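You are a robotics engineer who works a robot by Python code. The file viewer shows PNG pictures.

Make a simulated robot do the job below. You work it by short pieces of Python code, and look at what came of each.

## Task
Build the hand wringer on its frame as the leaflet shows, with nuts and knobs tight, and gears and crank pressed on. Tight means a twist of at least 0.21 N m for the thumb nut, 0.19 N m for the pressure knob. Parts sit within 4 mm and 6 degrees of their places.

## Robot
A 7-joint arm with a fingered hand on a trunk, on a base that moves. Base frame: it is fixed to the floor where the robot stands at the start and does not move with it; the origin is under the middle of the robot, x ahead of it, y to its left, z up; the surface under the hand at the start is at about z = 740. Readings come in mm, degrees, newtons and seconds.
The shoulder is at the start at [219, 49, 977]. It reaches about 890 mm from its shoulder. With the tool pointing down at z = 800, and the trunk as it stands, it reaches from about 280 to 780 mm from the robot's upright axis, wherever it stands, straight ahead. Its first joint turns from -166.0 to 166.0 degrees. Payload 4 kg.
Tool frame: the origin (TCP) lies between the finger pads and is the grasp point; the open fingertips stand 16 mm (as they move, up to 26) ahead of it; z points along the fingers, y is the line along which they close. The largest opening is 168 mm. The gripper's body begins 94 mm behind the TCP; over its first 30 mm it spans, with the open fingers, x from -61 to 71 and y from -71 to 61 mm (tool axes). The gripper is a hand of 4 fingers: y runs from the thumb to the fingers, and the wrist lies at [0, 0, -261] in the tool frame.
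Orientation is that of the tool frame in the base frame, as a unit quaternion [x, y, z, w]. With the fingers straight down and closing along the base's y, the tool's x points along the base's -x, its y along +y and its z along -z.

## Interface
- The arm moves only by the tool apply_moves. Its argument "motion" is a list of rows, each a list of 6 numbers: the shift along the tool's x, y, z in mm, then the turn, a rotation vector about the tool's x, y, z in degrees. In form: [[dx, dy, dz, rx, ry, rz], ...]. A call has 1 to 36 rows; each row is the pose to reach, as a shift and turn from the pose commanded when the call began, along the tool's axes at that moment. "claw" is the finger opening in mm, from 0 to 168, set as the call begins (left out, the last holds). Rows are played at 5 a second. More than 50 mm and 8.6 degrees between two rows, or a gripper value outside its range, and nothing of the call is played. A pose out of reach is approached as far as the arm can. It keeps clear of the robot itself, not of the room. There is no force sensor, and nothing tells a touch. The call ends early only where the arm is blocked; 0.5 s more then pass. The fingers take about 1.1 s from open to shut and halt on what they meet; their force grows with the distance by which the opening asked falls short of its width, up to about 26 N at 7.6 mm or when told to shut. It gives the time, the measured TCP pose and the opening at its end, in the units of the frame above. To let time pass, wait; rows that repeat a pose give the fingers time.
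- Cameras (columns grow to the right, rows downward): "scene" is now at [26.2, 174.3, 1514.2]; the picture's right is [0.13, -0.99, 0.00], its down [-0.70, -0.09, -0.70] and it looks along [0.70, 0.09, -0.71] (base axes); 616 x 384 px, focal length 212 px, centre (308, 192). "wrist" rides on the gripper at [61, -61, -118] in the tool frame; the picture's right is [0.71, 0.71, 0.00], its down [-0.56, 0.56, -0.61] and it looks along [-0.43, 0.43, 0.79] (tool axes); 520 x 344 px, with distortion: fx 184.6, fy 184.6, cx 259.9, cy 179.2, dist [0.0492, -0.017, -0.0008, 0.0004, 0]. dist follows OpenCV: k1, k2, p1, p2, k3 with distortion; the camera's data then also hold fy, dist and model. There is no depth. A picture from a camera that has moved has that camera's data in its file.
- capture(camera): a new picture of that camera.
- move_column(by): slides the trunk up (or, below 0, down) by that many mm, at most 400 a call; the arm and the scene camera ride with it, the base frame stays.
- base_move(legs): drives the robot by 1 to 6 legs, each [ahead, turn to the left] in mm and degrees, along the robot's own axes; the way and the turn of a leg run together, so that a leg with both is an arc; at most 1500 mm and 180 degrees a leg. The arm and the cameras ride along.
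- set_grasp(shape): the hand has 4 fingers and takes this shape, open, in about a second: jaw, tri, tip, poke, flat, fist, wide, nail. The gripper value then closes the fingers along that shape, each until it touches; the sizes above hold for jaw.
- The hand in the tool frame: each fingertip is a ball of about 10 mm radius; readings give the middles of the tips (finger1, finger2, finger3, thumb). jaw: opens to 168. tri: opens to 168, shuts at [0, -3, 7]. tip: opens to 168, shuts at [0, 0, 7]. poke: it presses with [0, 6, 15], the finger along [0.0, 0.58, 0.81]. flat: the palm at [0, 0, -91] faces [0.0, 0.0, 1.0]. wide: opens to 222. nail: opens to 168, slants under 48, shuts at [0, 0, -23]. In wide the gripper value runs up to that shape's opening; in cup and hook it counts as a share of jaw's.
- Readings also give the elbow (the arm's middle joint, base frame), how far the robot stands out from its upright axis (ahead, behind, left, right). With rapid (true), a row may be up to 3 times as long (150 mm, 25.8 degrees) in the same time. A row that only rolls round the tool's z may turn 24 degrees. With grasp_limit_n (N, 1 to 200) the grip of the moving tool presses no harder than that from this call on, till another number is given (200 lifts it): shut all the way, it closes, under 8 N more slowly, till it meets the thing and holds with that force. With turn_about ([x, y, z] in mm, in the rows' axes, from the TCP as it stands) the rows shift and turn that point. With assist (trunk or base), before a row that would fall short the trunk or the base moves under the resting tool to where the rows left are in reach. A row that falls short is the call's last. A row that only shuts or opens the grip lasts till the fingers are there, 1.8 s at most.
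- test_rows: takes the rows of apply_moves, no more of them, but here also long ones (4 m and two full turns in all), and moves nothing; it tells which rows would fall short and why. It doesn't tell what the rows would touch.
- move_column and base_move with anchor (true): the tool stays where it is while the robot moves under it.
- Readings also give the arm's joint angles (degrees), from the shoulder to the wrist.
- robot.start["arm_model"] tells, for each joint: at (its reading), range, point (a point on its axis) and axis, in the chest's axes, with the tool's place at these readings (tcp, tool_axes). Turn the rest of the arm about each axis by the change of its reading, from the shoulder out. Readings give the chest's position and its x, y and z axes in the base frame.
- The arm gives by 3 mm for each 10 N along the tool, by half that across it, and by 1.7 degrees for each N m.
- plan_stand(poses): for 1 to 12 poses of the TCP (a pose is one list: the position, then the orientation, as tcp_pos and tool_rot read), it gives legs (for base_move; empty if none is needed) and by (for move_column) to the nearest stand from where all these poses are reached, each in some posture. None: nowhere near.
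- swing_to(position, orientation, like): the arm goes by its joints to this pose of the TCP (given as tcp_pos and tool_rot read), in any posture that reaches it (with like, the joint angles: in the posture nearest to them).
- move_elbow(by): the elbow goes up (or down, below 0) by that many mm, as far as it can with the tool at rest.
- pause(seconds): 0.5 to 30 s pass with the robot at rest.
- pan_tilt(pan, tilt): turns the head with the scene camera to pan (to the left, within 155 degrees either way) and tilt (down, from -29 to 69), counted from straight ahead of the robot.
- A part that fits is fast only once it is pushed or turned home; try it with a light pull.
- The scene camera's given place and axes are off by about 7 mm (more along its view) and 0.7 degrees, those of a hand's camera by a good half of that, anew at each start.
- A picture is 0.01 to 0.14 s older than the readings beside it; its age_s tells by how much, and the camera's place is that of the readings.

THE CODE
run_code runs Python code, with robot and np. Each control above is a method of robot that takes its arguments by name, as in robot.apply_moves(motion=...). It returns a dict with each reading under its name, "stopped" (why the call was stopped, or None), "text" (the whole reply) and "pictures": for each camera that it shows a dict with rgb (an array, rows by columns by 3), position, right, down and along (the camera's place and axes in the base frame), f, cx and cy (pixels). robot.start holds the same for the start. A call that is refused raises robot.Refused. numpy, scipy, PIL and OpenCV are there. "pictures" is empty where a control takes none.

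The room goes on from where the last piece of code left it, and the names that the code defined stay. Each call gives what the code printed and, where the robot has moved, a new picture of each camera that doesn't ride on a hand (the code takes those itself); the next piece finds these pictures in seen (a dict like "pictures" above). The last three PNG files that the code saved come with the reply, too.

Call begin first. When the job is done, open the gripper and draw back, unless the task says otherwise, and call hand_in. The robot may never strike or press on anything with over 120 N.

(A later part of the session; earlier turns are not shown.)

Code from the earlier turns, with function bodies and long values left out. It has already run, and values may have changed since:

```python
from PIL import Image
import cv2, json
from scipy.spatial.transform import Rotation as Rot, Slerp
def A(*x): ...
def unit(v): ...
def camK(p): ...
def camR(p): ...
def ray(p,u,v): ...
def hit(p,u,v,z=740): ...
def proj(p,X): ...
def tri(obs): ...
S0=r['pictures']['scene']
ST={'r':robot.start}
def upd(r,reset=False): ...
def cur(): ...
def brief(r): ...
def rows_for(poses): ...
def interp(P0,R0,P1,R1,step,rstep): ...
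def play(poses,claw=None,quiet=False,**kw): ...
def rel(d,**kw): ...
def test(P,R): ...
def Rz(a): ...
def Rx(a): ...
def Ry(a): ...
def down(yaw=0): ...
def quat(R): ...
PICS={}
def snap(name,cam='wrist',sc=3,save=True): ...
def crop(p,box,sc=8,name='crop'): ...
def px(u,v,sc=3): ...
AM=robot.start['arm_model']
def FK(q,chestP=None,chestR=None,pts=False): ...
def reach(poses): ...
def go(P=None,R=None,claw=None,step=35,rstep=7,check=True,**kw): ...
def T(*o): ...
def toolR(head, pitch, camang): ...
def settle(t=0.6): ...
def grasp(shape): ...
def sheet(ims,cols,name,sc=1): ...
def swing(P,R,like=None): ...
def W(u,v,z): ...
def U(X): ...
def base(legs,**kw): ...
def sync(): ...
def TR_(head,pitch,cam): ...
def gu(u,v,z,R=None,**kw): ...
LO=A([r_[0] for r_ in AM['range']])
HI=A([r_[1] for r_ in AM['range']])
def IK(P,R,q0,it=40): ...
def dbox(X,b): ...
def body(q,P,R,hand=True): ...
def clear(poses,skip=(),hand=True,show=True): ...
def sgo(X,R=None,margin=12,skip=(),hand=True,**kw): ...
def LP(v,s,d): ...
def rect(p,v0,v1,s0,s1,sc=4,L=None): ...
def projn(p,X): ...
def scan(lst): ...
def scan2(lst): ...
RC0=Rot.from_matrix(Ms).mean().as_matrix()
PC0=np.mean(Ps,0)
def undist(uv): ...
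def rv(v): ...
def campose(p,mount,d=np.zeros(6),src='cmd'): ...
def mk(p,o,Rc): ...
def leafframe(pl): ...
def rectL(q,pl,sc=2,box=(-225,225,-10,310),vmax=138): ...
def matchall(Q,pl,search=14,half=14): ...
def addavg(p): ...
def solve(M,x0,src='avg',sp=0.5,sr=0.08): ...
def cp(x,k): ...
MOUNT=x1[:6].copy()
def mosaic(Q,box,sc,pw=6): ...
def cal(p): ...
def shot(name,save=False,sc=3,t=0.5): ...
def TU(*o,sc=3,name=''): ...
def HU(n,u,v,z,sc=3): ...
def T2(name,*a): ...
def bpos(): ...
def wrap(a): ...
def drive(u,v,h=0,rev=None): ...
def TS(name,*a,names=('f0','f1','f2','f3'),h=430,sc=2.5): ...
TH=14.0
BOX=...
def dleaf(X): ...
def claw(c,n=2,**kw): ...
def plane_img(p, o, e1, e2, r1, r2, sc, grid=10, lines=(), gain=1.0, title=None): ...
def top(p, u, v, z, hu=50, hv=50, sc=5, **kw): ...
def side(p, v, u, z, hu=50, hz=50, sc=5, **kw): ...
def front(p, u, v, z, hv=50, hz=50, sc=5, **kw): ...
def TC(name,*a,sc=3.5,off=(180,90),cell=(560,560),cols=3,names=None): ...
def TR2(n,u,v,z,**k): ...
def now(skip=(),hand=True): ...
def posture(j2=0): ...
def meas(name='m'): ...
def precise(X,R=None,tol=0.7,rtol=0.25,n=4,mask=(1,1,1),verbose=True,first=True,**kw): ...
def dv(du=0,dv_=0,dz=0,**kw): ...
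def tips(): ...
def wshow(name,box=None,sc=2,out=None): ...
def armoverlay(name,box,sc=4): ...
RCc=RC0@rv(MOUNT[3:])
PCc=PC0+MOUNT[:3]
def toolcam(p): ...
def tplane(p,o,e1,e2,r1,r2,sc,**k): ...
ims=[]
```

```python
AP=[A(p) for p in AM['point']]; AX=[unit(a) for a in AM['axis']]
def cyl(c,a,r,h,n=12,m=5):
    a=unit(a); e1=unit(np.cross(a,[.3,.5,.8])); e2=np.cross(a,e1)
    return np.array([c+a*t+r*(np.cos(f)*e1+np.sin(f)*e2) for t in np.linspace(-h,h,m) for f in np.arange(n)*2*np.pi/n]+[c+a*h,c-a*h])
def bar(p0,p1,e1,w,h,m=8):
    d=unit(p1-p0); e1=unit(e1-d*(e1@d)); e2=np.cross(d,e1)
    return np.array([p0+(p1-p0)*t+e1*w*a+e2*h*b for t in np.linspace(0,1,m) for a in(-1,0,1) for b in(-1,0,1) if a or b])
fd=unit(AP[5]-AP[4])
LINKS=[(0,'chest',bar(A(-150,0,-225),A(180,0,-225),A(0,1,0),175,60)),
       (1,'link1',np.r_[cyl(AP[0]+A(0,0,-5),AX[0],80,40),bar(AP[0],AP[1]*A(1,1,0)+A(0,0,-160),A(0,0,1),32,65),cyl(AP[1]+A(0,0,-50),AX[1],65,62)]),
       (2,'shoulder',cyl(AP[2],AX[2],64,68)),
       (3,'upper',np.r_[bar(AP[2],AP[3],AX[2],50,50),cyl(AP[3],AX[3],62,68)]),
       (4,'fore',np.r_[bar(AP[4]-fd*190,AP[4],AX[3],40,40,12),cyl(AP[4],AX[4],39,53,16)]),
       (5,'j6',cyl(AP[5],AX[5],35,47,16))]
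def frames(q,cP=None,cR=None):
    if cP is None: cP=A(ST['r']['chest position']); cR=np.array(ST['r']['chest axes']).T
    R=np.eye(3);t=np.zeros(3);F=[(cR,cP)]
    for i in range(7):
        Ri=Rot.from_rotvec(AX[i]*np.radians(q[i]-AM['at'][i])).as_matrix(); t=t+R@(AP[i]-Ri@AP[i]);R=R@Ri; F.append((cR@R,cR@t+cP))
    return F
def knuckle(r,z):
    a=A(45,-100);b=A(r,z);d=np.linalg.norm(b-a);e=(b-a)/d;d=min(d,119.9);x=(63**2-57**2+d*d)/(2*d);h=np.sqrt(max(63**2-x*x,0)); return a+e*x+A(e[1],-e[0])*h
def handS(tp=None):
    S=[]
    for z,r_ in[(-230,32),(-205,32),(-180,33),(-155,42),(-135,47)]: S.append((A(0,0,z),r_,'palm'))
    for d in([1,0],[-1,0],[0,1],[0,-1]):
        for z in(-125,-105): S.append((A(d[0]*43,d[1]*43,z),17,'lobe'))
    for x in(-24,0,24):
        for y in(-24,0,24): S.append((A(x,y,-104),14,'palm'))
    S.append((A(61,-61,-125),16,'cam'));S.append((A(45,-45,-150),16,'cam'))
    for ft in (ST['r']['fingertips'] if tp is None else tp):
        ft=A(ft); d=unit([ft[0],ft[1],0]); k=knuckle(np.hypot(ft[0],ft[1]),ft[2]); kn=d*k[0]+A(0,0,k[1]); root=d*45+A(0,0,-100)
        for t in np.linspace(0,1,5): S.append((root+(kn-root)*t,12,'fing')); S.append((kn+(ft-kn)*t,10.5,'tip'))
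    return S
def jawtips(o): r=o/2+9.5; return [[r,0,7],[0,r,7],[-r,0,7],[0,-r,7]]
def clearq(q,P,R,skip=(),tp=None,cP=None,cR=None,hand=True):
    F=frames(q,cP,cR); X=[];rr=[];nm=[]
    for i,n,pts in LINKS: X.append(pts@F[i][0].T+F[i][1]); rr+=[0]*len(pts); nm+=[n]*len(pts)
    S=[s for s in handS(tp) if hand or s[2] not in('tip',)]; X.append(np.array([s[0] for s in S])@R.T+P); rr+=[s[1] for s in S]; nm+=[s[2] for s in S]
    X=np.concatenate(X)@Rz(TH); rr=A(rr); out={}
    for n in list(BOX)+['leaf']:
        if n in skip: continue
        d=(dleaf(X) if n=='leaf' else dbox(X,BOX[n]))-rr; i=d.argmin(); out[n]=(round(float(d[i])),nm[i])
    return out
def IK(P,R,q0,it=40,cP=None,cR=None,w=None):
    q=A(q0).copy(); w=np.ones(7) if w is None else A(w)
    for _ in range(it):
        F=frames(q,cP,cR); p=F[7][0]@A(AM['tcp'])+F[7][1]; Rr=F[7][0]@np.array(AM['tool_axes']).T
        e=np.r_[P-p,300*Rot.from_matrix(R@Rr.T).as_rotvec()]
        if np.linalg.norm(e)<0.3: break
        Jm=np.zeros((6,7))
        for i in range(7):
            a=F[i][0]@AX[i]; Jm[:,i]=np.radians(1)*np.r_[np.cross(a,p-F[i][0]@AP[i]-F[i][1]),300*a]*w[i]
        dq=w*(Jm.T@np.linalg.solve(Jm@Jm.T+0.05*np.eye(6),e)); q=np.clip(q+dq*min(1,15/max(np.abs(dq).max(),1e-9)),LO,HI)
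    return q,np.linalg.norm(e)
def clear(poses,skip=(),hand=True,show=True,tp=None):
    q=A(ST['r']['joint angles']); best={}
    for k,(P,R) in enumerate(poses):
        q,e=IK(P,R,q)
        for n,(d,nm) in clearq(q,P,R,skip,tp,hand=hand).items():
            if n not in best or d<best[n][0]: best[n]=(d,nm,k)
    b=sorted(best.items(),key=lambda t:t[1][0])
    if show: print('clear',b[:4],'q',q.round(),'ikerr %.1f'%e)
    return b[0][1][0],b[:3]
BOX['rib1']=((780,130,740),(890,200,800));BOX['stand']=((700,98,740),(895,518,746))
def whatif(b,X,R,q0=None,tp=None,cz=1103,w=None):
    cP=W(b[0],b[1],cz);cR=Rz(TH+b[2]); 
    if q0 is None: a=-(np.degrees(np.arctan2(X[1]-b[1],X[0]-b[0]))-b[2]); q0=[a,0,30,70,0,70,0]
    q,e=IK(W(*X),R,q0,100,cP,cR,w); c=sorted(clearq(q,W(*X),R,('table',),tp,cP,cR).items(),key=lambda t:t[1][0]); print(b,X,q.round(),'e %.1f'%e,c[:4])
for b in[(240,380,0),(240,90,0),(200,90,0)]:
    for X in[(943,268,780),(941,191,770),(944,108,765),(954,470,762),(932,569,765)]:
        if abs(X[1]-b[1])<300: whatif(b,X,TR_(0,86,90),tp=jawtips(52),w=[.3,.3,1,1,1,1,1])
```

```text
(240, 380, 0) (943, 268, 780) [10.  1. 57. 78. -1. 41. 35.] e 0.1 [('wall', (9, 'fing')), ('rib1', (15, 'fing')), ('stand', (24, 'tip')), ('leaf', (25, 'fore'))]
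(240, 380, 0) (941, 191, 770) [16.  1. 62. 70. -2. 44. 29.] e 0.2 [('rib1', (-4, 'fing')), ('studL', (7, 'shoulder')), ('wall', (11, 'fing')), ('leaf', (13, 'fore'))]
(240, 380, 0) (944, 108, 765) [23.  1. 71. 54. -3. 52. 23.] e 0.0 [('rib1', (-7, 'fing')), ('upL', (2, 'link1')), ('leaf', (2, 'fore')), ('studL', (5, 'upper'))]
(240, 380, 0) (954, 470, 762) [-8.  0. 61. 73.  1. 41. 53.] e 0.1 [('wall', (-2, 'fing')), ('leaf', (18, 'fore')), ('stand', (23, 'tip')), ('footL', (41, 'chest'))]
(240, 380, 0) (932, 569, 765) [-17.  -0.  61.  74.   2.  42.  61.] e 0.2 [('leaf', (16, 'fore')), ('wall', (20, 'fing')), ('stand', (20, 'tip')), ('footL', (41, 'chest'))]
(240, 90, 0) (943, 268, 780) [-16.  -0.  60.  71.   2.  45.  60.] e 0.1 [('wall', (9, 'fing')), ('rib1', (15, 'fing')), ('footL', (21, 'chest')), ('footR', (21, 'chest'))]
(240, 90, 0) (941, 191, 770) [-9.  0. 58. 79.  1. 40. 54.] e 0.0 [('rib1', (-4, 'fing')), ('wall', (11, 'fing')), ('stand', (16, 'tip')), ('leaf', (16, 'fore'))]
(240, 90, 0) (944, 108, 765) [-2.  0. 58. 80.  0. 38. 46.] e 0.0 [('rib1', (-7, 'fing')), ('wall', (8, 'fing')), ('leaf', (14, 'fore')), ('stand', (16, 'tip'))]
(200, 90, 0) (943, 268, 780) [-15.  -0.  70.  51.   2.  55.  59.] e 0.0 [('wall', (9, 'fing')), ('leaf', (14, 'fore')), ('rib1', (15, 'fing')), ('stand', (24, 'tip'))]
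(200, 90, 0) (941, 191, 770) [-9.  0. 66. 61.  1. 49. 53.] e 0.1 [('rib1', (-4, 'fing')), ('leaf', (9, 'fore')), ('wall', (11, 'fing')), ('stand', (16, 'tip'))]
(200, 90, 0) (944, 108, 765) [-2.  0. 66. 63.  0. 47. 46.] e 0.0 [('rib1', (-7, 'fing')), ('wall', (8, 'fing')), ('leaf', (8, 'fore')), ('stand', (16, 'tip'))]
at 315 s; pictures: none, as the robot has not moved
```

```python
def ggo(X,R=None,margin=6,skip=(),chunk=45,rchunk=20,step=15,rstep=7,hand=True,verbose=True,**kw):
    R=ST['R'] if R is None else R; P=W(*X)
    m,b=clear(interp(ST['P'],ST['R'],P,R,15,6),skip,hand,show=False)
    if m<margin: raise RuntimeError('too close '+str(b))
    for Pk,Rk in interp(ST['P'],ST['R'],P,R,chunk,rchunk):
        m,b=clear(interp(ST['P'],ST['R'],Pk,Rk,15,6),skip,hand,show=False)
        if m<margin: raise RuntimeError('too close on the way '+str(b))
        go(Pk,Rk,step=step,rstep=rstep,quiet=True,**kw)
    if verbose: now(skip,hand)
def column(by):
    r=upd(robot.move_column(by=float(by)),True); sync(); print('chest',r['chest position'][2],r['trunk travel left (down, up)'])
grasp('jaw'); claw(4)
sgo((300,480,1100),TR_(-45,90,150),quiet=True); sgo((430,230,1110),TR_(0,90,90),quiet=True)
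column(ST['r']['trunk travel left (down, up)'][1]-1)
posture(0)
drive(30,90,0)
sgo((600,90,1130),TR_(0,80,90)); posture(0); now()
```

```text
t 325.9 tcp [ 361.9  328.8 1158.9] err [-0.7 -0.4  0.5] rot err 0.0 grip 6.6 J [42.2, -69.5, -16.8, 103.5, 1.6, 93.2, 71.3] 
chest 1105.3 [-589.0, 1.0]
like [  0.   0. -31. 114.   0.  97.  45.] 0.1
t 328.5 tcp [ 363.6  328.4 1158.6] err [ 1.  -0.8  0.2] rot err 0.0 grip 6.6 J [-0.3, 0.8, -31.3, 114.3, 0.9, 97.0, 44.3] 
base [-24.4, 228.1, 14.6] -> [-1.2, 96.6, 13.2] None stands out [460.0, 258.0, 267.0, 267.0]
t 337.4 tcp [ 389.9  188.6 1158.4] err [ 0.  -0.1 -0.1] rot err 0.0 grip 6.6 J [-0.4, 0.7, -31.3, 114.4, 0.8, 97.0, 44.4] 
stand [22.2 94.  -0.8]
t 339.1 tcp [ 560.3  230.  1130.2] err [-0.1 -2.5  0.2] rot err 0.3 grip 6.6 J [6.1, -10.1, -3.9, 97.7, 2.7, 76.4, 45.6] 
like [-0.  0. -4. 98. -0. 76. 45.] 0.2
t 340.2 tcp [ 559.9  233.1 1130.6] err [-0.5  0.6  0.6] rot err 0.1 grip 6.6 J [-0.2, -0.1, -4.4, 98.3, 0.0, 76.2, 44.7] 
clear [('studR', (148, 'fing', 0)), ('studL', (158, 'fing', 0)), ('upL', (166, 'fing', 0)), ('upR', (169, 'fing', 0))] q [-0. -0. -4. 98.  0. 76. 45.] ikerr 0.0
at 340 s; pictures: scene
```

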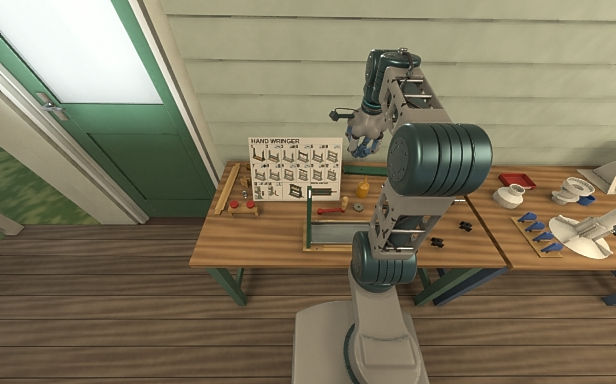

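```python
base([[130,0]]); sync(); print(np.round(bpos(),1)); now()
u0,v0,h0=bpos(); base([[232-u0,0]]); sync(); print(np.round(bpos(),1)); now()
ggo((900,60,1090),TR_(0,82,90)); shot('p0')
ggo((925,40,1000),TR_(0,86,270-180)); shot('p1')
wshow('p0',(0,0,520,172),3); wshow('p1',(0,0,520,172),3)
```

```text
base [-1.2, 96.6, 13.2] -> [128.1, 127.0, 13.1] None stands out [621.0, 257.0, 267.0, 267.0]
t 342.6 tcp [ 685.5  261.2 1131.4] err [-0.4 -0.2  0.9] rot err 0.0 grip 6.6 J [-0.3, -0.1, -4.1, 97.9, 0.2, 76.3, 44.6] 
[154.8  92.3  -0.9]
clear [('table', (97, 'chest', 0)), ('studL', (99, 'shoulder', 0)), ('upL', (106, 'shoulder', 0)), ('footL', (107, 'chest', 0))] q [-0. -0. -4. 97.  0. 76. 44.] ikerr 0.0
base [127.9, 127.0, 13.1] -> [198.9, 146.3, 13.2] None stands out [620.0, 262.0, 267.0, 267.0]
t 344.1 tcp [ 759.2  278.7 1130.9] err [-0.3 -1.  -0.4] rot err 0.2 grip 6.6 J [-0.3, -0.1, -4.2, 97.9, 0.2, 76.4, 44.6] 
[228.4  93.8  -0.8]
clear [('footL', (30, 'chest', 0)), ('footR', (34, 'chest', 0)), ('base', (60, 'chest', 0)), ('upL', (65, 'chest', 0))] q [-0. -0. -4. 98. -0. 76. 45.] ikerr 0.1
clear [('footL', (30, 'chest', 0)), ('footR', (34, 'chest', 0)), ('base', (60, 'chest', 0)), ('upL', (65, 'chest', 0))] q [ 2.  1. 19. 77. -1. 76. 43.] ikerr 0.0
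clear [('footL', (30, 'chest', 0)), ('footR', (34, 'chest', 0)), ('leaf', (38, 'fing', 0)), ('wall', (39, 'fing', 0))] q [ 3.  1. 32. 75. -1. 69. 41.] ikerr 0.0
at 352 s; pictures: scene, p0.png, p1.png
```

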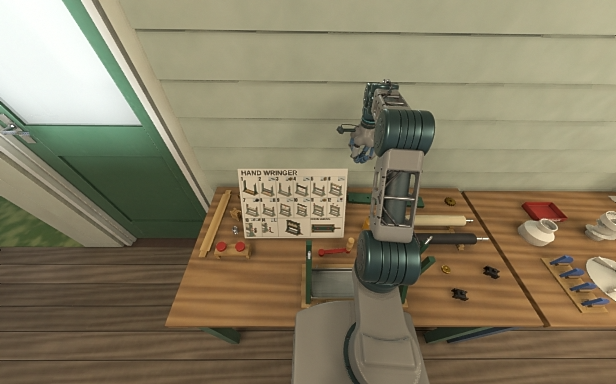

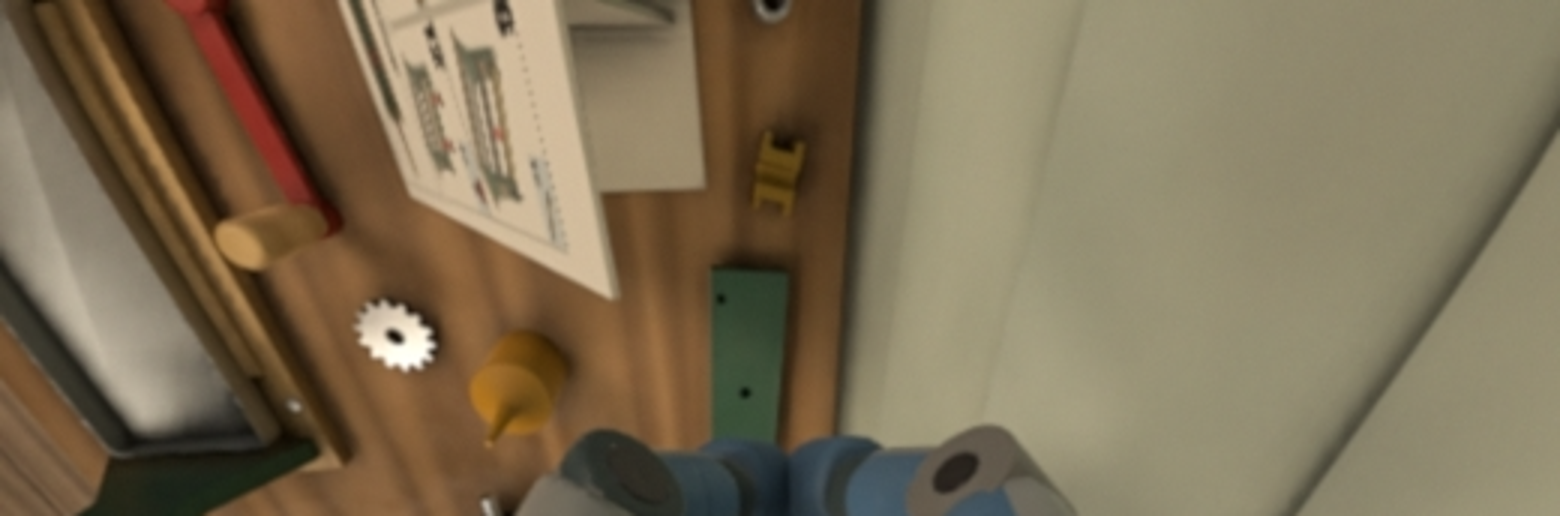

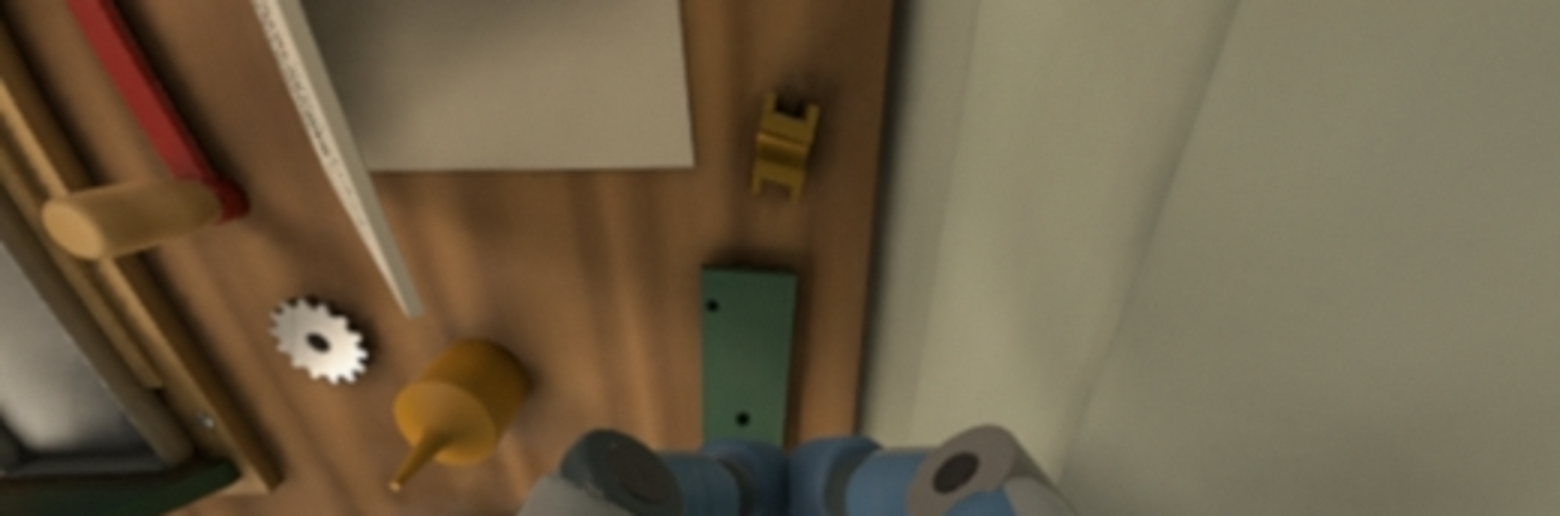

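```python
BOX['rib1']=((780,175,740),(888,205,800))
ggo((932,50,880),TR_(0,87,90)); shot('p2')
ggo((932,70,830)); shot('p3')
ggo((932,150,860)); shot('p4')
ggo((932,230,870)); shot('p5')
sheet([PICS[n]['rgb'][:150,130:390] for n in('p2','p3','p4','p5')],2,'sv',3)
```

```text
clear [('leaf', (25, 'lobe', 0)), ('footL', (30, 'chest', 0)), ('wall', (31, 'fing', 0)), ('footR', (34, 'chest', 0))] q [ 2.  1. 44. 80. -0. 53. 41.] ikerr 0.0
clear [('footL', (29, 'chest', 0)), ('leaf', (31, 'palm', 0)), ('wall', (32, 'fing', 0)), ('footR', (33, 'chest', 0))] q [ 1.  1. 49. 82. -0. 46. 43.] ikerr 0.0
clear [('leaf', (21, 'palm', 0)), ('footL', (30, 'chest', 0)), ('wall', (32, 'fing', 0)), ('footR', (33, 'chest', 0))] q [-5. -1. 46. 81.  1. 50. 50.] ikerr 0.0
clear [('leaf', (21, 'palm', 0)), ('footL', (30, 'chest', 0)), ('wall', (33, 'fing', 0)), ('footR', (33, 'chest', 0))] q [-11.  -3.  47.  76.   2.  54.  57.] ikerr 0.0
at 362 s; pictures: scene, sv.png
```

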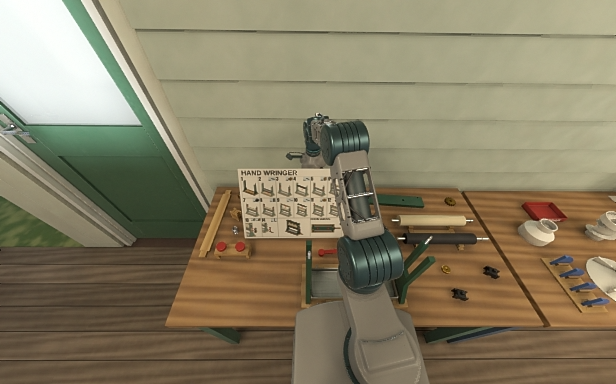

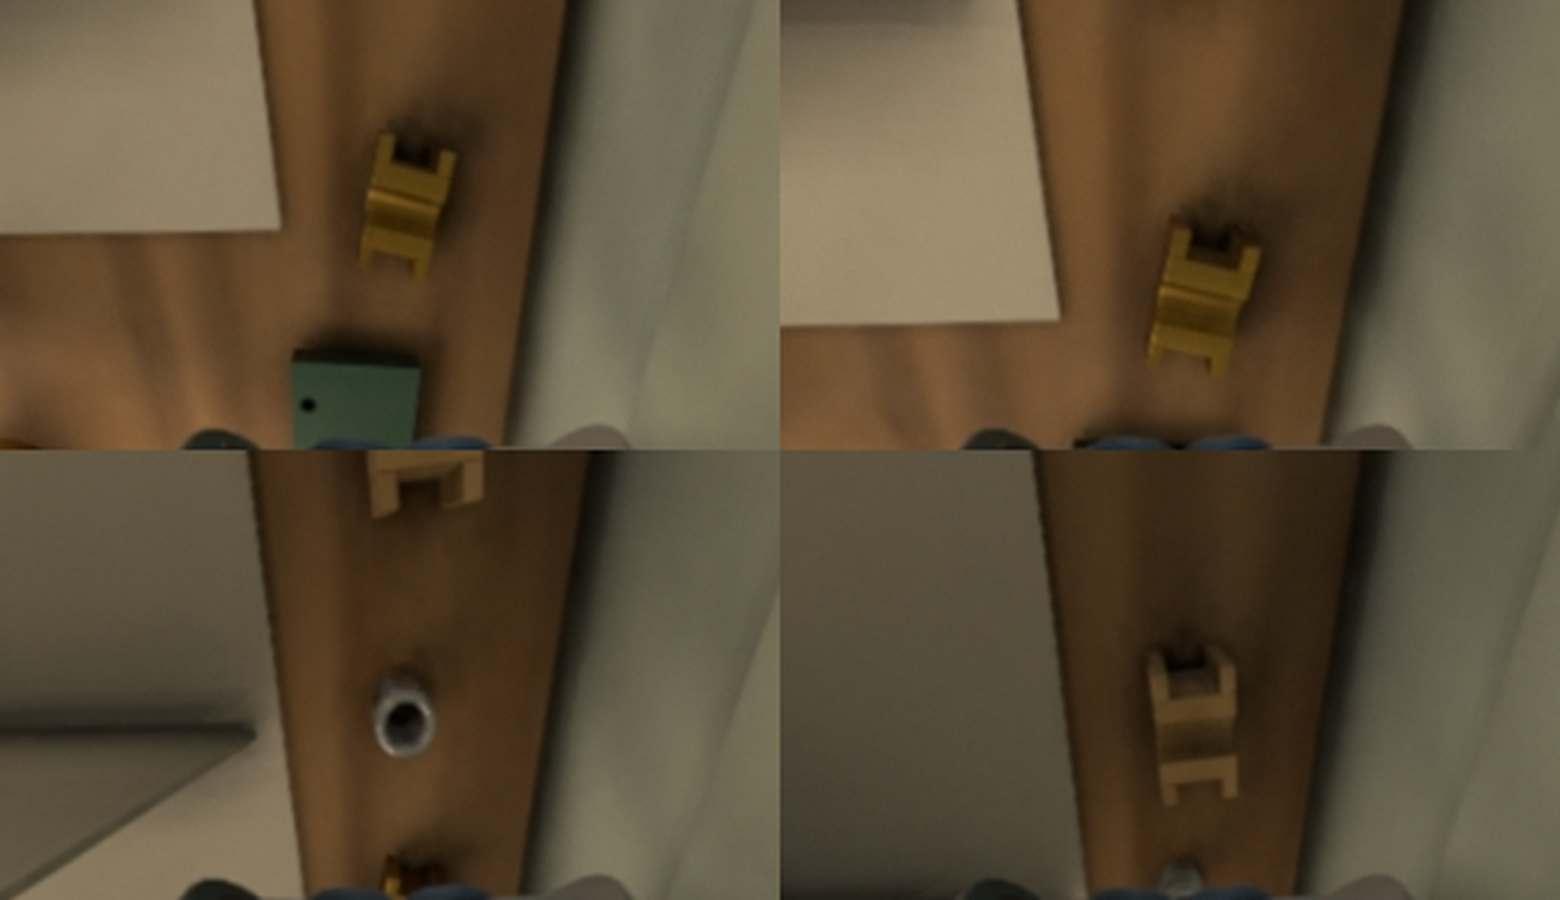

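```python
ggo((932,195,860),verbose=False); shot('p6')
ggo((932,120,850),verbose=False); shot('p7')
def TP(name,*a,off=(130,0),sc=3,cell=(780,450),names=('p2','p3','p4','p5')): return TC(name,*a,sc=sc,off=off,cell=cell,cols=2,names=names)
TP('brass c1',(0,(360,267)),(1,(1146,365))); TP('brass c2',(0,(424,279)),(1,(1224,377))); TP('brass c3',(0,(458,153)),(1,(1262,249))); TP('brass c4',(0,(380,135)),(1,(1173,226)))
TP('wood c1',(2,(373,518)),(3,(1165,806)));TP('wood c2',(2,(483,500)),(3,(1238,797)));TP('spring',(2,(404,720)),(3,(1178,882)))
print('rib end',HU('p4',130*3+255,735-450,742))
sheet([top('p2',944,108,764,32,32,7,gain=1.5),top('p3',944,108,764,32,32,7,gain=1.5),top('p6',943,268,788,32,32,7,gain=1.5),top('p5',943,268,788,32,32,7,gain=1.5),top('p4',941,191,770,32,32,7,gain=1.5),top('p7',941,191,770,32,32,7,gain=1.5)],3,'sv')
```

```text
brass c1 [925.4  89.1 763.8] [0.5 0.6]
brass c2 [951.1  85.1 766.2] [0.2 0.3]
brass c3 [960.5 124.5 767.5] [0.4 0.5]
brass c4 [934.4 129.3 758.9] [0.2 0.2]
wood c1 [930.7 244.4 785.2] [1.2 0.9]
wood c2 [958.3 247.6 787. ] [0.2 0.1]
spring [942.  183.4 729.1] [0.9 0.7]
rib end [883.6 181.7 742. ]
at 367 s; pictures: scene, sv.png
```

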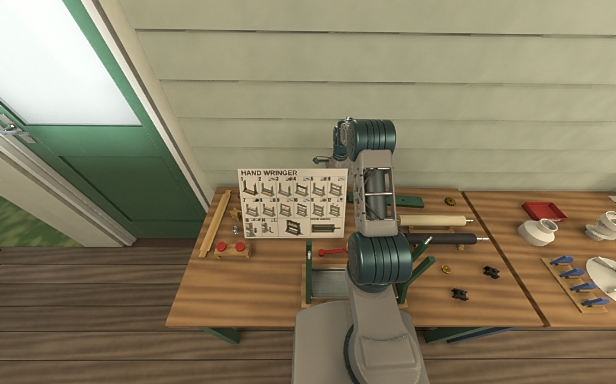

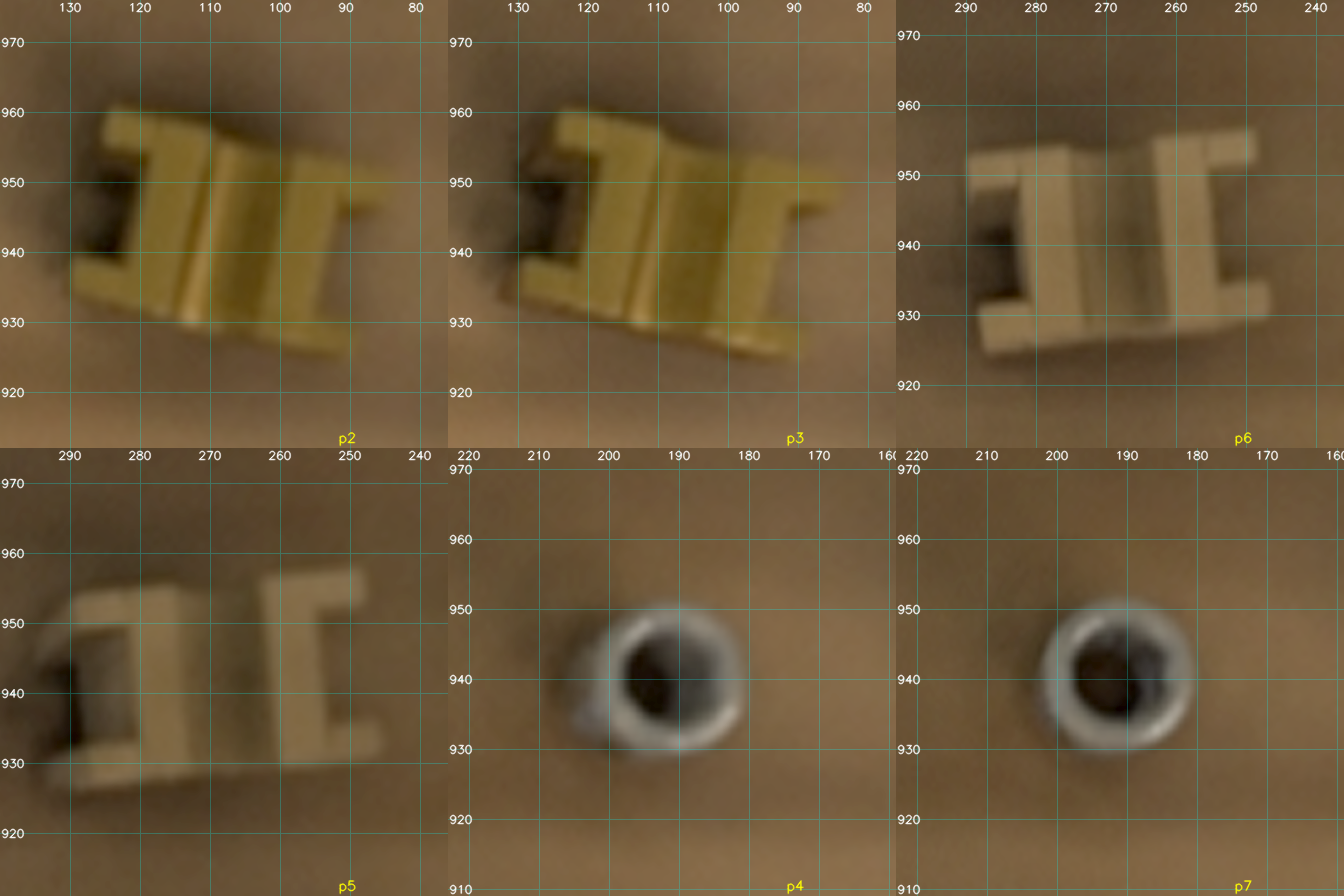

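```python
BOX['rib1']=((780,177,740),(884,187,790))
Rw=TR_(0,86,94.8)
ggo((934,268,860),Rw,verbose=False); claw(56); 
ggo((941.2,268.3,818),Rw,margin=4); Pm,Rm=precise((941.2,268.3,812),Rw); print(tips())
def tipmarks(tp=None):
    return [[(t[1]+9.5*np.cos(a),t[0]+9.5*np.sin(a)) for a in np.linspace(0,6.3,20)] for t in (tips() if tp is None else tp)]
sheet([top('m',941,268,787,45,45,7,gain=1.5,lines=tipmarks()),cv2.resize(PICS['m']['rgb'][60:270,155:365],(630,630),interpolation=cv2.INTER_CUBIC)],2,'sv')
```

```text
clear [('wall', (7, 'fing', 0)), ('footL', (30, 'chest', 0)), ('footR', (34, 'chest', 0)), ('leaf', (38, 'palm', 0))] q [-13.  -4.  57.  69.   2.  50.  56.] ikerr 0.0
at [941.2 268.1 812. ] err [-0.  -0.2  0. ] rot [0.12, 0.2, -0.01] iters 1 cmd off [-0.6 -0.7 -1. ]
[[966.4 297.3 808.2]
 [970.8 243.5 806.4]
 [918.1 239.6 804. ]
 [912.8 292.9 802.4]]
at 375 s; pictures: scene, sv.png
```

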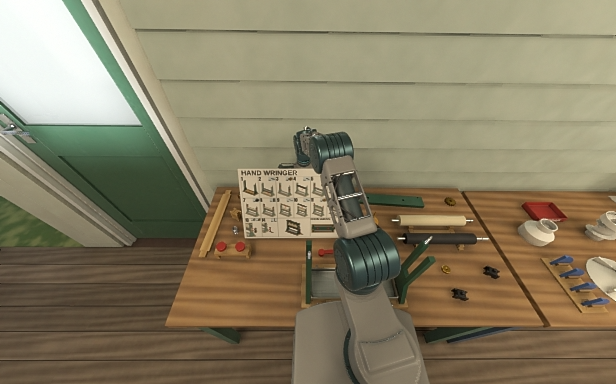

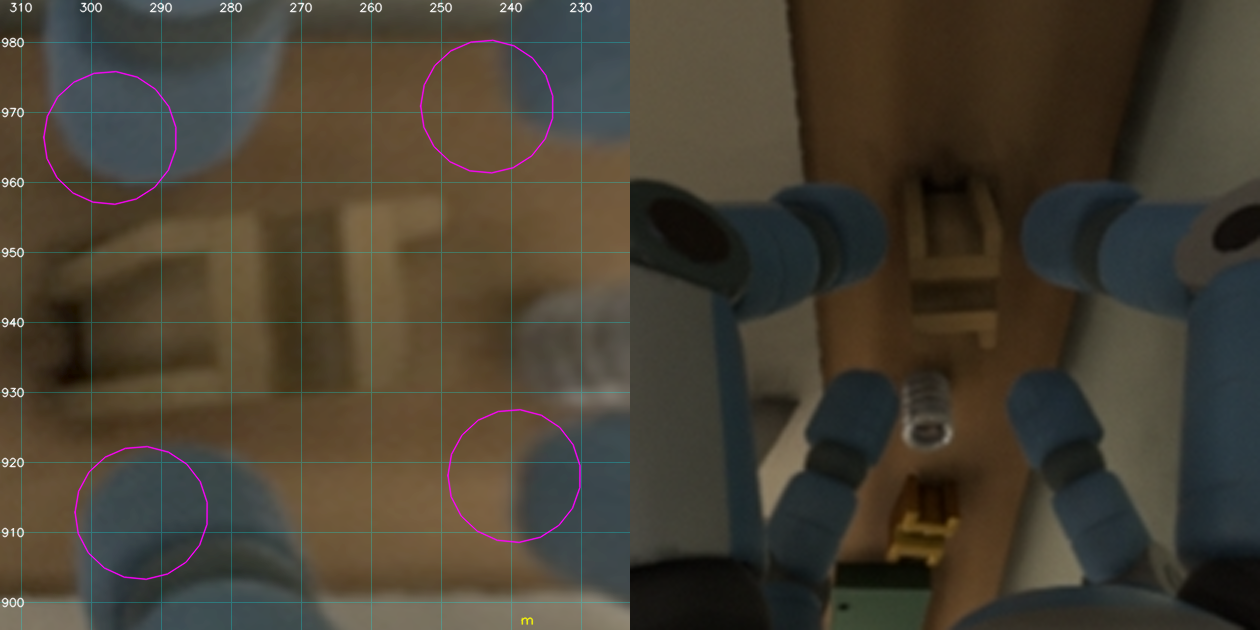

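```python
dv(0.3,0.5,-30,step=8,quiet=True); print(U(meas('q0')[0])); now()
r=claw(0,n=4,grasp_limit_n=12); print(r['grip_width'],r['fingertips']); Pm,Rm=meas('q1'); print(U(Pm))
dv(-2,0,25,step=6,quiet=True); Pm,Rm=meas('q2'); print(U(Pm),ST['r']['grip_width'],ST['r']['fingertips'])
def wtile(n,box=(175,80,345,250),s=510,gain=1.4):
    im=cv2.resize(PICS[n]['rgb'][box[1]:box[3],box[0]:box[2]],(s,int(s*(box[3]-box[1])/(box[2]-box[0]))),interpolation=cv2.INTER_CUBIC); return (255*(im/255.)**(1/gain)).astype(np.uint8)
sheet([wtile(n) for n in('q0','q1','q2')],3,'sv')
```

```text
[941.  268.9 781. ]
clear [('wall', (7, 'fing', 0)), ('table', (20, 'tip', 0)), ('stand', (20, 'tip', 0)), ('leaf', (20, 'fore', 0))] q [-14.  -4.  62.  68.   2.  46.  56.] ikerr 0.0
40.3 [[30.5, -0.9, 6.2], [0.6, 29.6, 5.6], [-28.0, -0.1, 5.6], [-0.1, -27.5, 6.1]]
[941.  268.9 780.9]
[940.1 268.7 807.3] 39.9 [[30.5, -0.9, 6.2], [0.6, 29.6, 5.6], [-28.0, -0.1, 5.6], [-0.1, -27.5, 6.1]]
at 381 s; pictures: scene, sv.png
```

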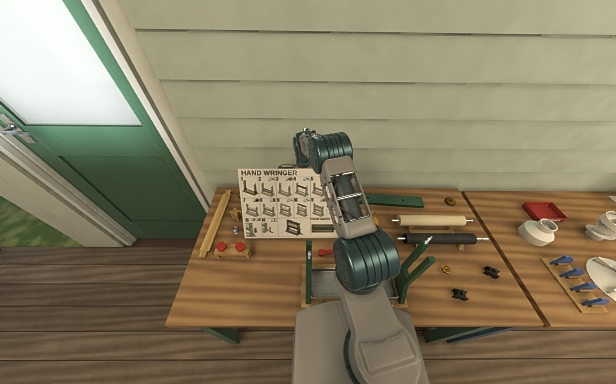

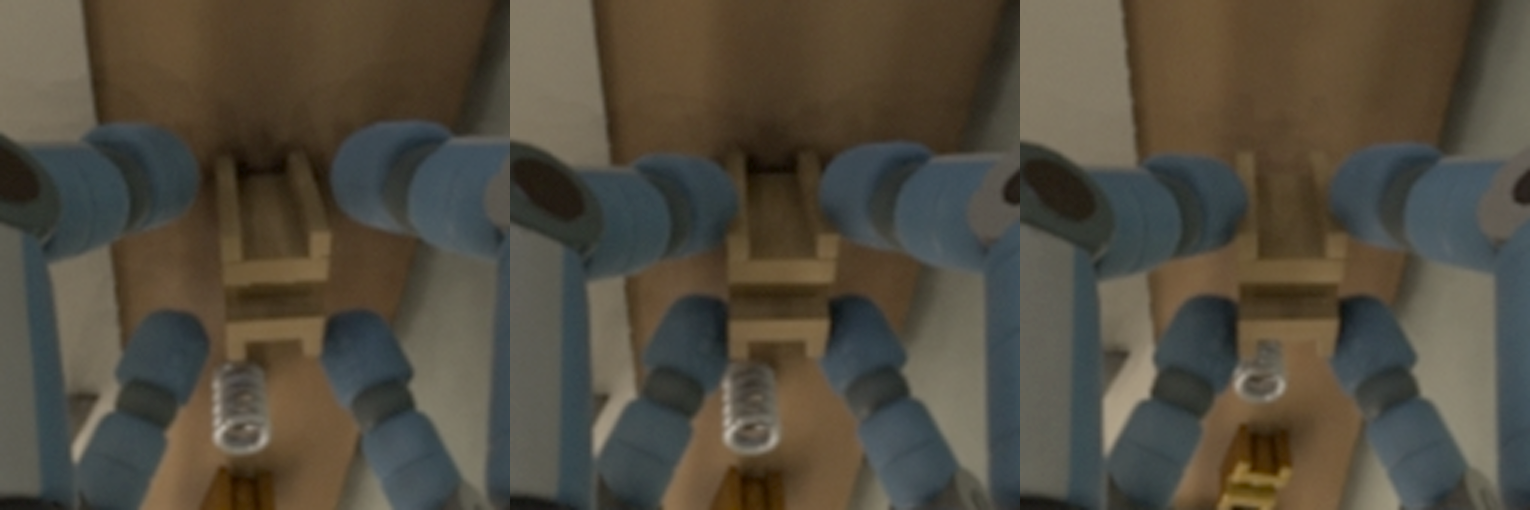

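```python
ggo((934,266,860),TR_(0,87,94.8),margin=4); ggo((930,250,1075)); ggo((820,100,1130),TR_(0,80,90))
base([[-190,0]]); sync(); print(np.round(bpos(),1))
sgo((560,420,1125),TR_(0,86,94.8)); sgo((520,420,900)); now()
```

```text
clear [('wall', (14, 'fing', 0)), ('leaf', (24, 'palm', 0)), ('footL', (30, 'chest', 0)), ('footR', (33, 'chest', 0))] q [-13.  -4.  51.  71.   1.  55.  56.] ikerr 0.0
clear [('wall', (18, 'fing', 0)), ('studL', (19, 'shoulder', 0)), ('upL', (23, 'link1', 0)), ('footL', (31, 'chest', 0))] q [-30.  21.  45.  39.  -5.  93.  53.] ikerr 0.1
clear [('upL', (15, 'link1', 0)), ('studL', (16, 'shoulder', 0)), ('footL', (30, 'chest', 0)), ('footR', (33, 'chest', 0))] q [-47.  68.  17.  72. -26.  81.  49.] ikerr 0.0
base [198.8, 146.3, 13.2] -> [12.8, 100.9, 13.3] None stands out [648.0, 260.0, 267.0, 267.0]
t 397.7 tcp [ 585.2  251.4 1128.8] err [ 0.3  0.2 -0.4] rot err 0.0 grip 40.9 J [-47.2, 68.1, 16.8, 72.2, -25.8, 81.1, 49.0] 
[37.  94.9 -0.7]
!! clock: 400.5
tcp_pos: [442.6, 537.7, 1120.6]
tool_rot: [0.849, 0.528, 0.035, 0.01]
grip_width: 40.1
shape: jaw
fingertips: [[29.9, 0.2, 5.1], [-0.3, 27.9, 6.2], [-28.0, -0.1, 5.6], [-0.1, -27.5, 6.1]]
joint angles: [-41.7, 0.4, 17.0, 73.1, 38.5, 85.8, 42.3]
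elbow: [230.7, 341.9, 1347.2]
out of reach, approached as far as the arm can: row 10 (row 10: the arm can't take that pose from this posture; short by 4.0 mm and 0.0 degrees)
joints allow a turn about the tool's z of: [140.0, -220.0]
trunk travel left (down, up): [-589.0, 1.0]
robot x, y, heading: [12.9, 101.0, 13.3]
stands out: [584.0, 260.0, 443.0, 267.0]
chest position: [13.5, 100.1, 1104.6]
chest axes: [[0.9731, 0.2305, 0.0], [-0.2305, 0.9731, -0.0001], [0.0, 0.0001, 1.0]]
head pan, tilt: [0.1, 48.1]
t 400.5 tcp [ 442.6  537.7 1120.6] err [ 0.8 -5.3 -4.4] rot err 0.2 grip 40.1 J [-41.7, 0.4, 17.0, 73.1, 38.5, 85.8, 42.3] 
Traceback (most recent call last):
  File "code41", line 4, in <module>
    sgo((560,420,1125),TR_(0,86,94.8)); sgo((520,420,900)); now()
    ~~~^^^^^^^^^^^^^^^^^^^^^^^^^^^^^^^
  File "code11", line 51, in sgo
    return go(P,R,**kw)
  File "code5", line 24, in go
    if not ST['ok'] and check: raise RuntimeError('move stopped')
                               ^^^^^^^^^^^^^^^^^^^^^^^^^^^^^^^^^^
RuntimeError: move stopped
at 401 s; pictures: scene
```

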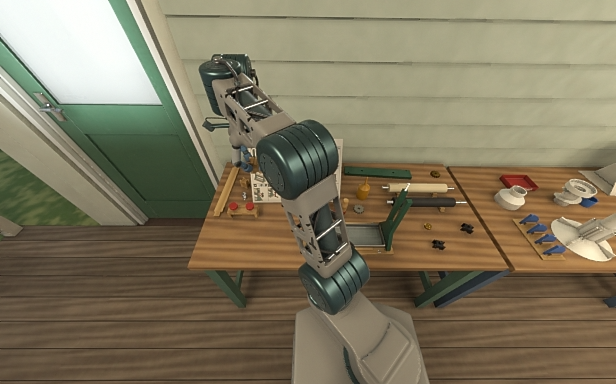

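```python
sync()
sgo((520,420,1000),Rw); posture(0); ggo((520,420,800),chunk=100,step=25)
gu(520,420,783,step=5); gu(520,420,779.5,step=2); print(U(meas()[0]))
claw(58,n=3); dv(0,0,50,step=12); shot('q3')
Image.fromarray(top('q3',520,420,787,40,40,7)).save('sv.png')
```

```text
t 401.5 tcp [ 443.4  538.5 1120.8] err [0.8 0.8 0.2] rot err 0.1 grip 40.1 J [-40.4, -0.7, 16.1, 74.4, 34.3, 85.4, 46.2] 
t 402.9 tcp [ 404.9  532.9 1001. ] err [ 2.  -0.4  1. ] rot err 0.2 grip 40.0 J [-35.2, -7.3, 10.7, 105.8, 5.4, 60.2, 77.3] 
like [-40.   0.  10. 106.   5.  60.  75.] 0.1
t 403.9 tcp [ 402.   533.9 1001.2] err [-0.9  0.6  1.2] rot err 0.1 grip 40.0 J [-40.1, -0.2, 10.4, 106.1, 5.1, 60.1, 75.3] 
clear [('table', (40, 'tip', 0)), ('knobs', (40, 'fing', 0)), ('studL', (98, 'fore', 0)), ('upL', (106, 'fing', 0))] q [-40.  -0.  37. 115.   3.  25.  79.] ikerr 0.0
t 407.9 tcp [401.4 534.4 782.3] err [-1.5  1.1 -0.7] rot err 0.2 grip 40.1 J [-40.0, -0.1, 39.7, 113.9, 2.8, 23.2, 78.4] 
t 408.9 tcp [403.7 532.9 780. ] err [ 0.8 -0.4  0.5] rot err 0.2 grip 40.1 J [-39.9, 0.0, 40.4, 113.5, 2.8, 22.9, 78.3] 
[521.6 420.5 780.6]
t 412.1 tcp [404.9 533.7 828.3] err [ 2.   0.4 -1.2] rot err 0.2 grip 56.8 J [-39.9, -0.1, 31.8, 115.2, 2.9, 29.8, 78.0]
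at 413 s; pictures: scene, sv.png
```

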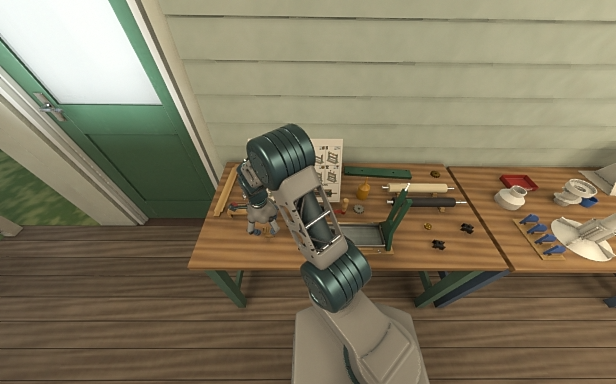

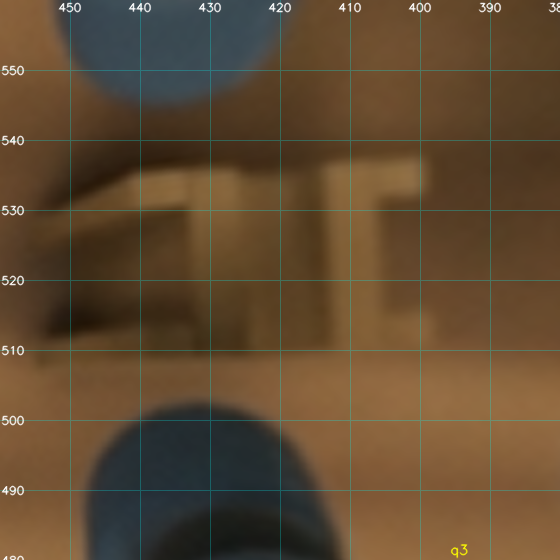

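```python
BOX['woodA']=((505,398,740),(540,442,788))
def enter_far():
    sgo((600,80,1115),TR_(0,82,90),quiet=True); posture(0)
    u0,v0,h0=bpos(); assert abs(v0+np.sin(np.radians(h0))*(230-u0)-89)<15
    base([[230-u0,0]]); sync(); print(np.round(bpos(),1)); now()
    ggo((890,70,1075),TR_(0,82,90),verbose=False); ggo((925,60,1000),TR_(0,86,90),verbose=False); ggo((932,70,870),TR_(0,87,90))
def leave_far(back=190):
    ggo((932,75,870),TR_(0,87,90),margin=4,verbose=False); ggo((925,65,1000),TR_(0,86,90),verbose=False); ggo((890,70,1075),TR_(0,82,90),verbose=False); ggo((800,80,1115))
    base([[-back,0]]); sync(); print(np.round(bpos(),1))
sgo((500,400,1000),TR_(0,88,90),quiet=True); sgo((480,380,1110),quiet=True); claw(38)
enter_far()
Rs=TR_(0,86,90)
ggo((934,191,830),Rs,verbose=False); Pm,Rm=precise((940,191.4,805),Rs); now()
sheet([top('m',941,191,772,45,45,7,gain=1.5,lines=tipmarks()),wtile('m',s=630)],2,'sv')
```

```text
like [  1.   0.  -5. 101.  -1.  76.  44.] 0.1
t 420.1 tcp [ 562.8  221.4 1115.3] err [-0.  -1.4  0.3] rot err 0.3 grip 36.4 J [1.1, 0.1, -4.8, 101.0, -1.2, 76.0, 44.3] 
base [12.9, 101.0, 13.3] -> [197.0, 142.3, 12.9] None stands out [620.0, 263.0, 267.0, 267.0]
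t 422.3 tcp [ 742.6  260.7 1113.9] err [-1.  0. -1.] rot err 0.0 grip 36.4 J [1.1, 0.2, -5.1, 101.6, -1.5, 75.6, 44.5] 
[225.4  90.5  -1. ]
clear [('footL', (36, 'chest', 0)), ('footR', (42, 'chest', 0)), ('base', (62, 'chest', 0)), ('upL', (72, 'chest', 0))] q [  1.   0.  -5. 102.  -1.  76.  44.] ikerr 0.0
clear [('leaf', (20, 'lobe', 0)), ('wall', (23, 'fing', 0)), ('footL', (36, 'chest', 0)), ('footR', (42, 'chest', 0))] q [ 1.  0. 46. 78. -1. 53. 43.] ikerr 0.0
at [939.5 192.5 805.7] err [-0.5  1.1  0.7] rot [0.04, 0.11, 0.2] iters 3 cmd off [-1.4  0.2 -0.6]
clear [('wall', (16, 'fing', 0)), ('rib1', (26, 'tip', 0)), ('footL', (36, 'chest', 0)), ('leaf', (37, 'palm', 0))] q [-8. -3. 56. 73.  1. 47. 54.] ikerr 0.0
at 438 s; pictures: scene, sv.png
```

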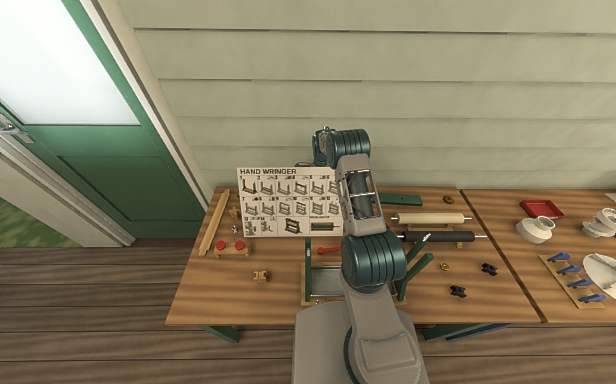

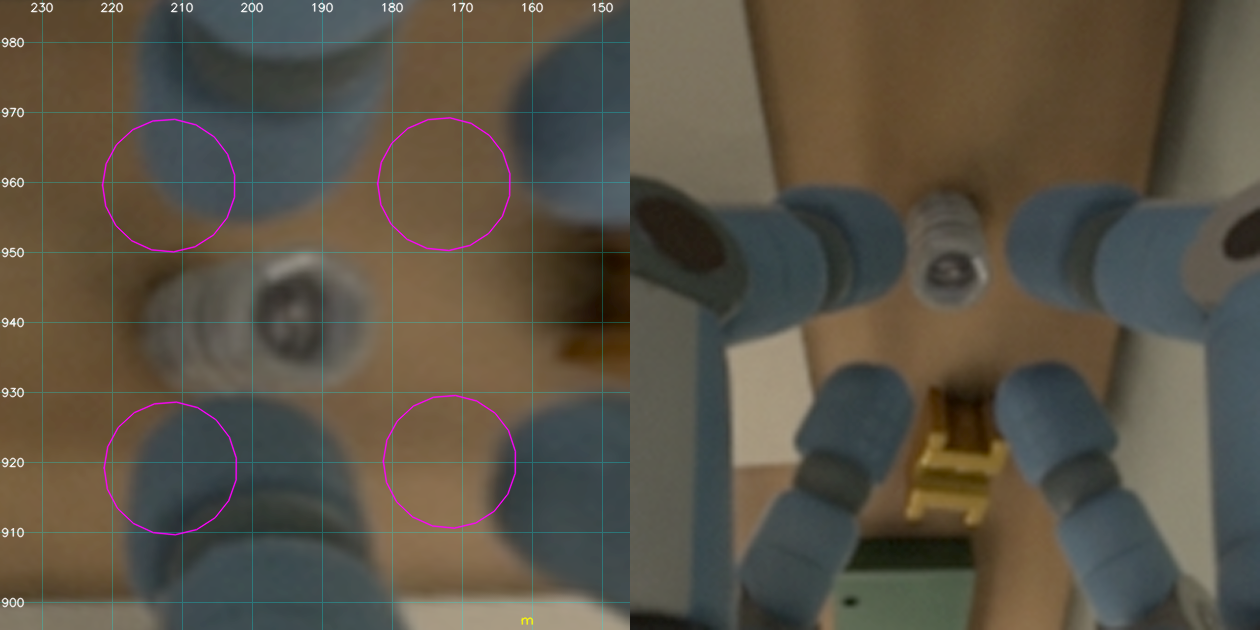

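```python
dv(0.5,-0.8,-38,step=8,quiet=True); print(U(meas('q0')[0])); now(('table','stand'))
r=claw(0,n=4,grasp_limit_n=7); print(r['grip_width'],r['fingertips']); Pm,Rm=meas('q1'); print(U(Pm))
dv(-2,0,25,step=6,quiet=True); Pm,Rm=meas('q2'); print(U(Pm),ST['r']['grip_width'],ST['r']['fingertips'])
sheet([wtile(n) for n in('q0','q1','q2')],3,'sv')
```

```text
[940.  191.  767.2]
clear [('leaf', (10, 'fore', 0)), ('wall', (16, 'fing', 0)), ('rib1', (19, 'tip', 0)), ('footL', (36, 'chest', 0))] q [-8. -2. 62. 72.  1. 43. 54.] ikerr 0.0
16.3 [[17.7, 0.3, 5.5], [0.7, 19.0, 6.7], [-18.5, -0.1, 6.3], [0.1, -16.0, 6.0]]
[940.  191.  767.1]
[937.9 193.1 790.7] 16.4 [[17.7, 0.3, 5.5], [0.7, 19.0, 6.7], [-18.5, -0.1, 6.3], [0.1, -16.0, 6.0]]
at 444 s; pictures: scene, sv.png
```

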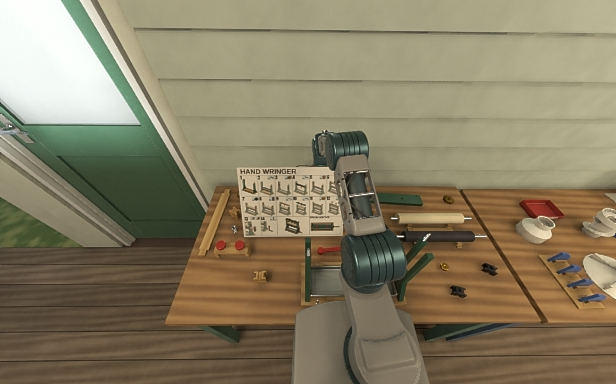

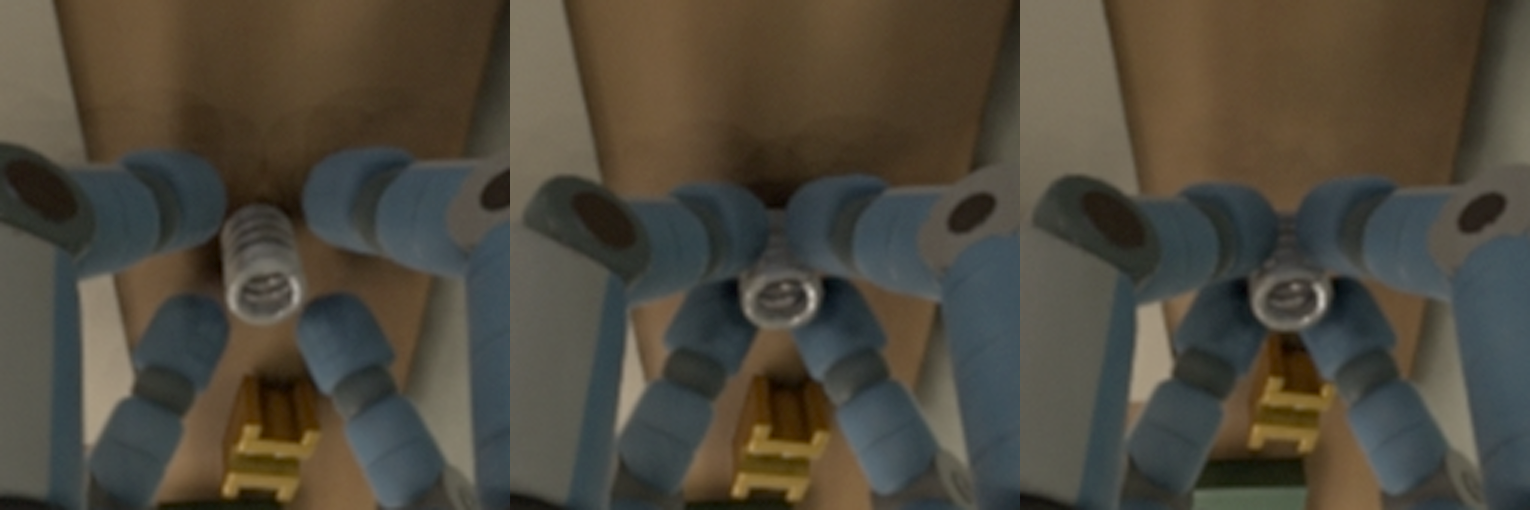

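```python
ggo((934,185,840),margin=4,verbose=False); leave_far()
sgo((480,330,1110),Rs,quiet=True); sgo((490,430,1020),quiet=True); ggo((505,520,900),chunk=80,step=25); ggo((505,520,790),chunk=80,step=20)
gu(505,520,770,step=5,quiet=True); print(U(meas()[0])); gu(505,520,765.5,step=2,quiet=True); print(U(meas()[0]))
claw(24,n=3); claw(40,n=3); dv(0,0,45,step=10); shot('q3')
sheet([top('q3',505,520,770,40,40,6),wtile('q3',s=480)],2,'sv')
```

```text
clear [('footL', (36, 'chest', 0)), ('footR', (42, 'chest', 0)), ('base', (61, 'chest', 0)), ('upL', (71, 'chest', 0))] q [-1.  2. -2. 97. -1. 76. 44.] ikerr 0.0
base [196.7, 142.3, 12.9] -> [4.8, 100.7, 12.8] None stands out [632.0, 256.0, 267.0, 267.0]
t 462.0 tcp [ 571.   230.  1114.9] err [0.6 0.8 0. ] rot err 0.0 grip 15.8 J [-1.2, 1.9, -1.7, 97.9, -1.0, 75.8, 43.9] 
[29.1 96.5 -1.2]
clear [('knobs', (106, 'tip', 0)), ('woodA', (115, 'tip', 0)), ('table', (143, 'tip', 0)), ('studL', (184, 'shoulder', 0))] q [-44.  -7.  32.  95.   5.  50.  91.] ikerr 0.0
clear [('table', (31, 'tip', 0)), ('woodA', (45, 'tip', 0)), ('knobs', (49, 'fing', 0)), ('studL', (162, 'upper', 0))] q [-44.  -7.  47.  96.   4.  35.  93.] ikerr 0.0
[504.6 520.  771.2]
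[504.8 520.3 767. ]
t 478.0 tcp [365.3 626.2 809.1] err [ 1.1 -0.5 -1.4] rot err 0.1 grip 39.4 J [-43.5, -7.2, 44.2, 96.2, 3.9, 37.1, 92.2]
at 479 s; pictures: scene, sv.png
```

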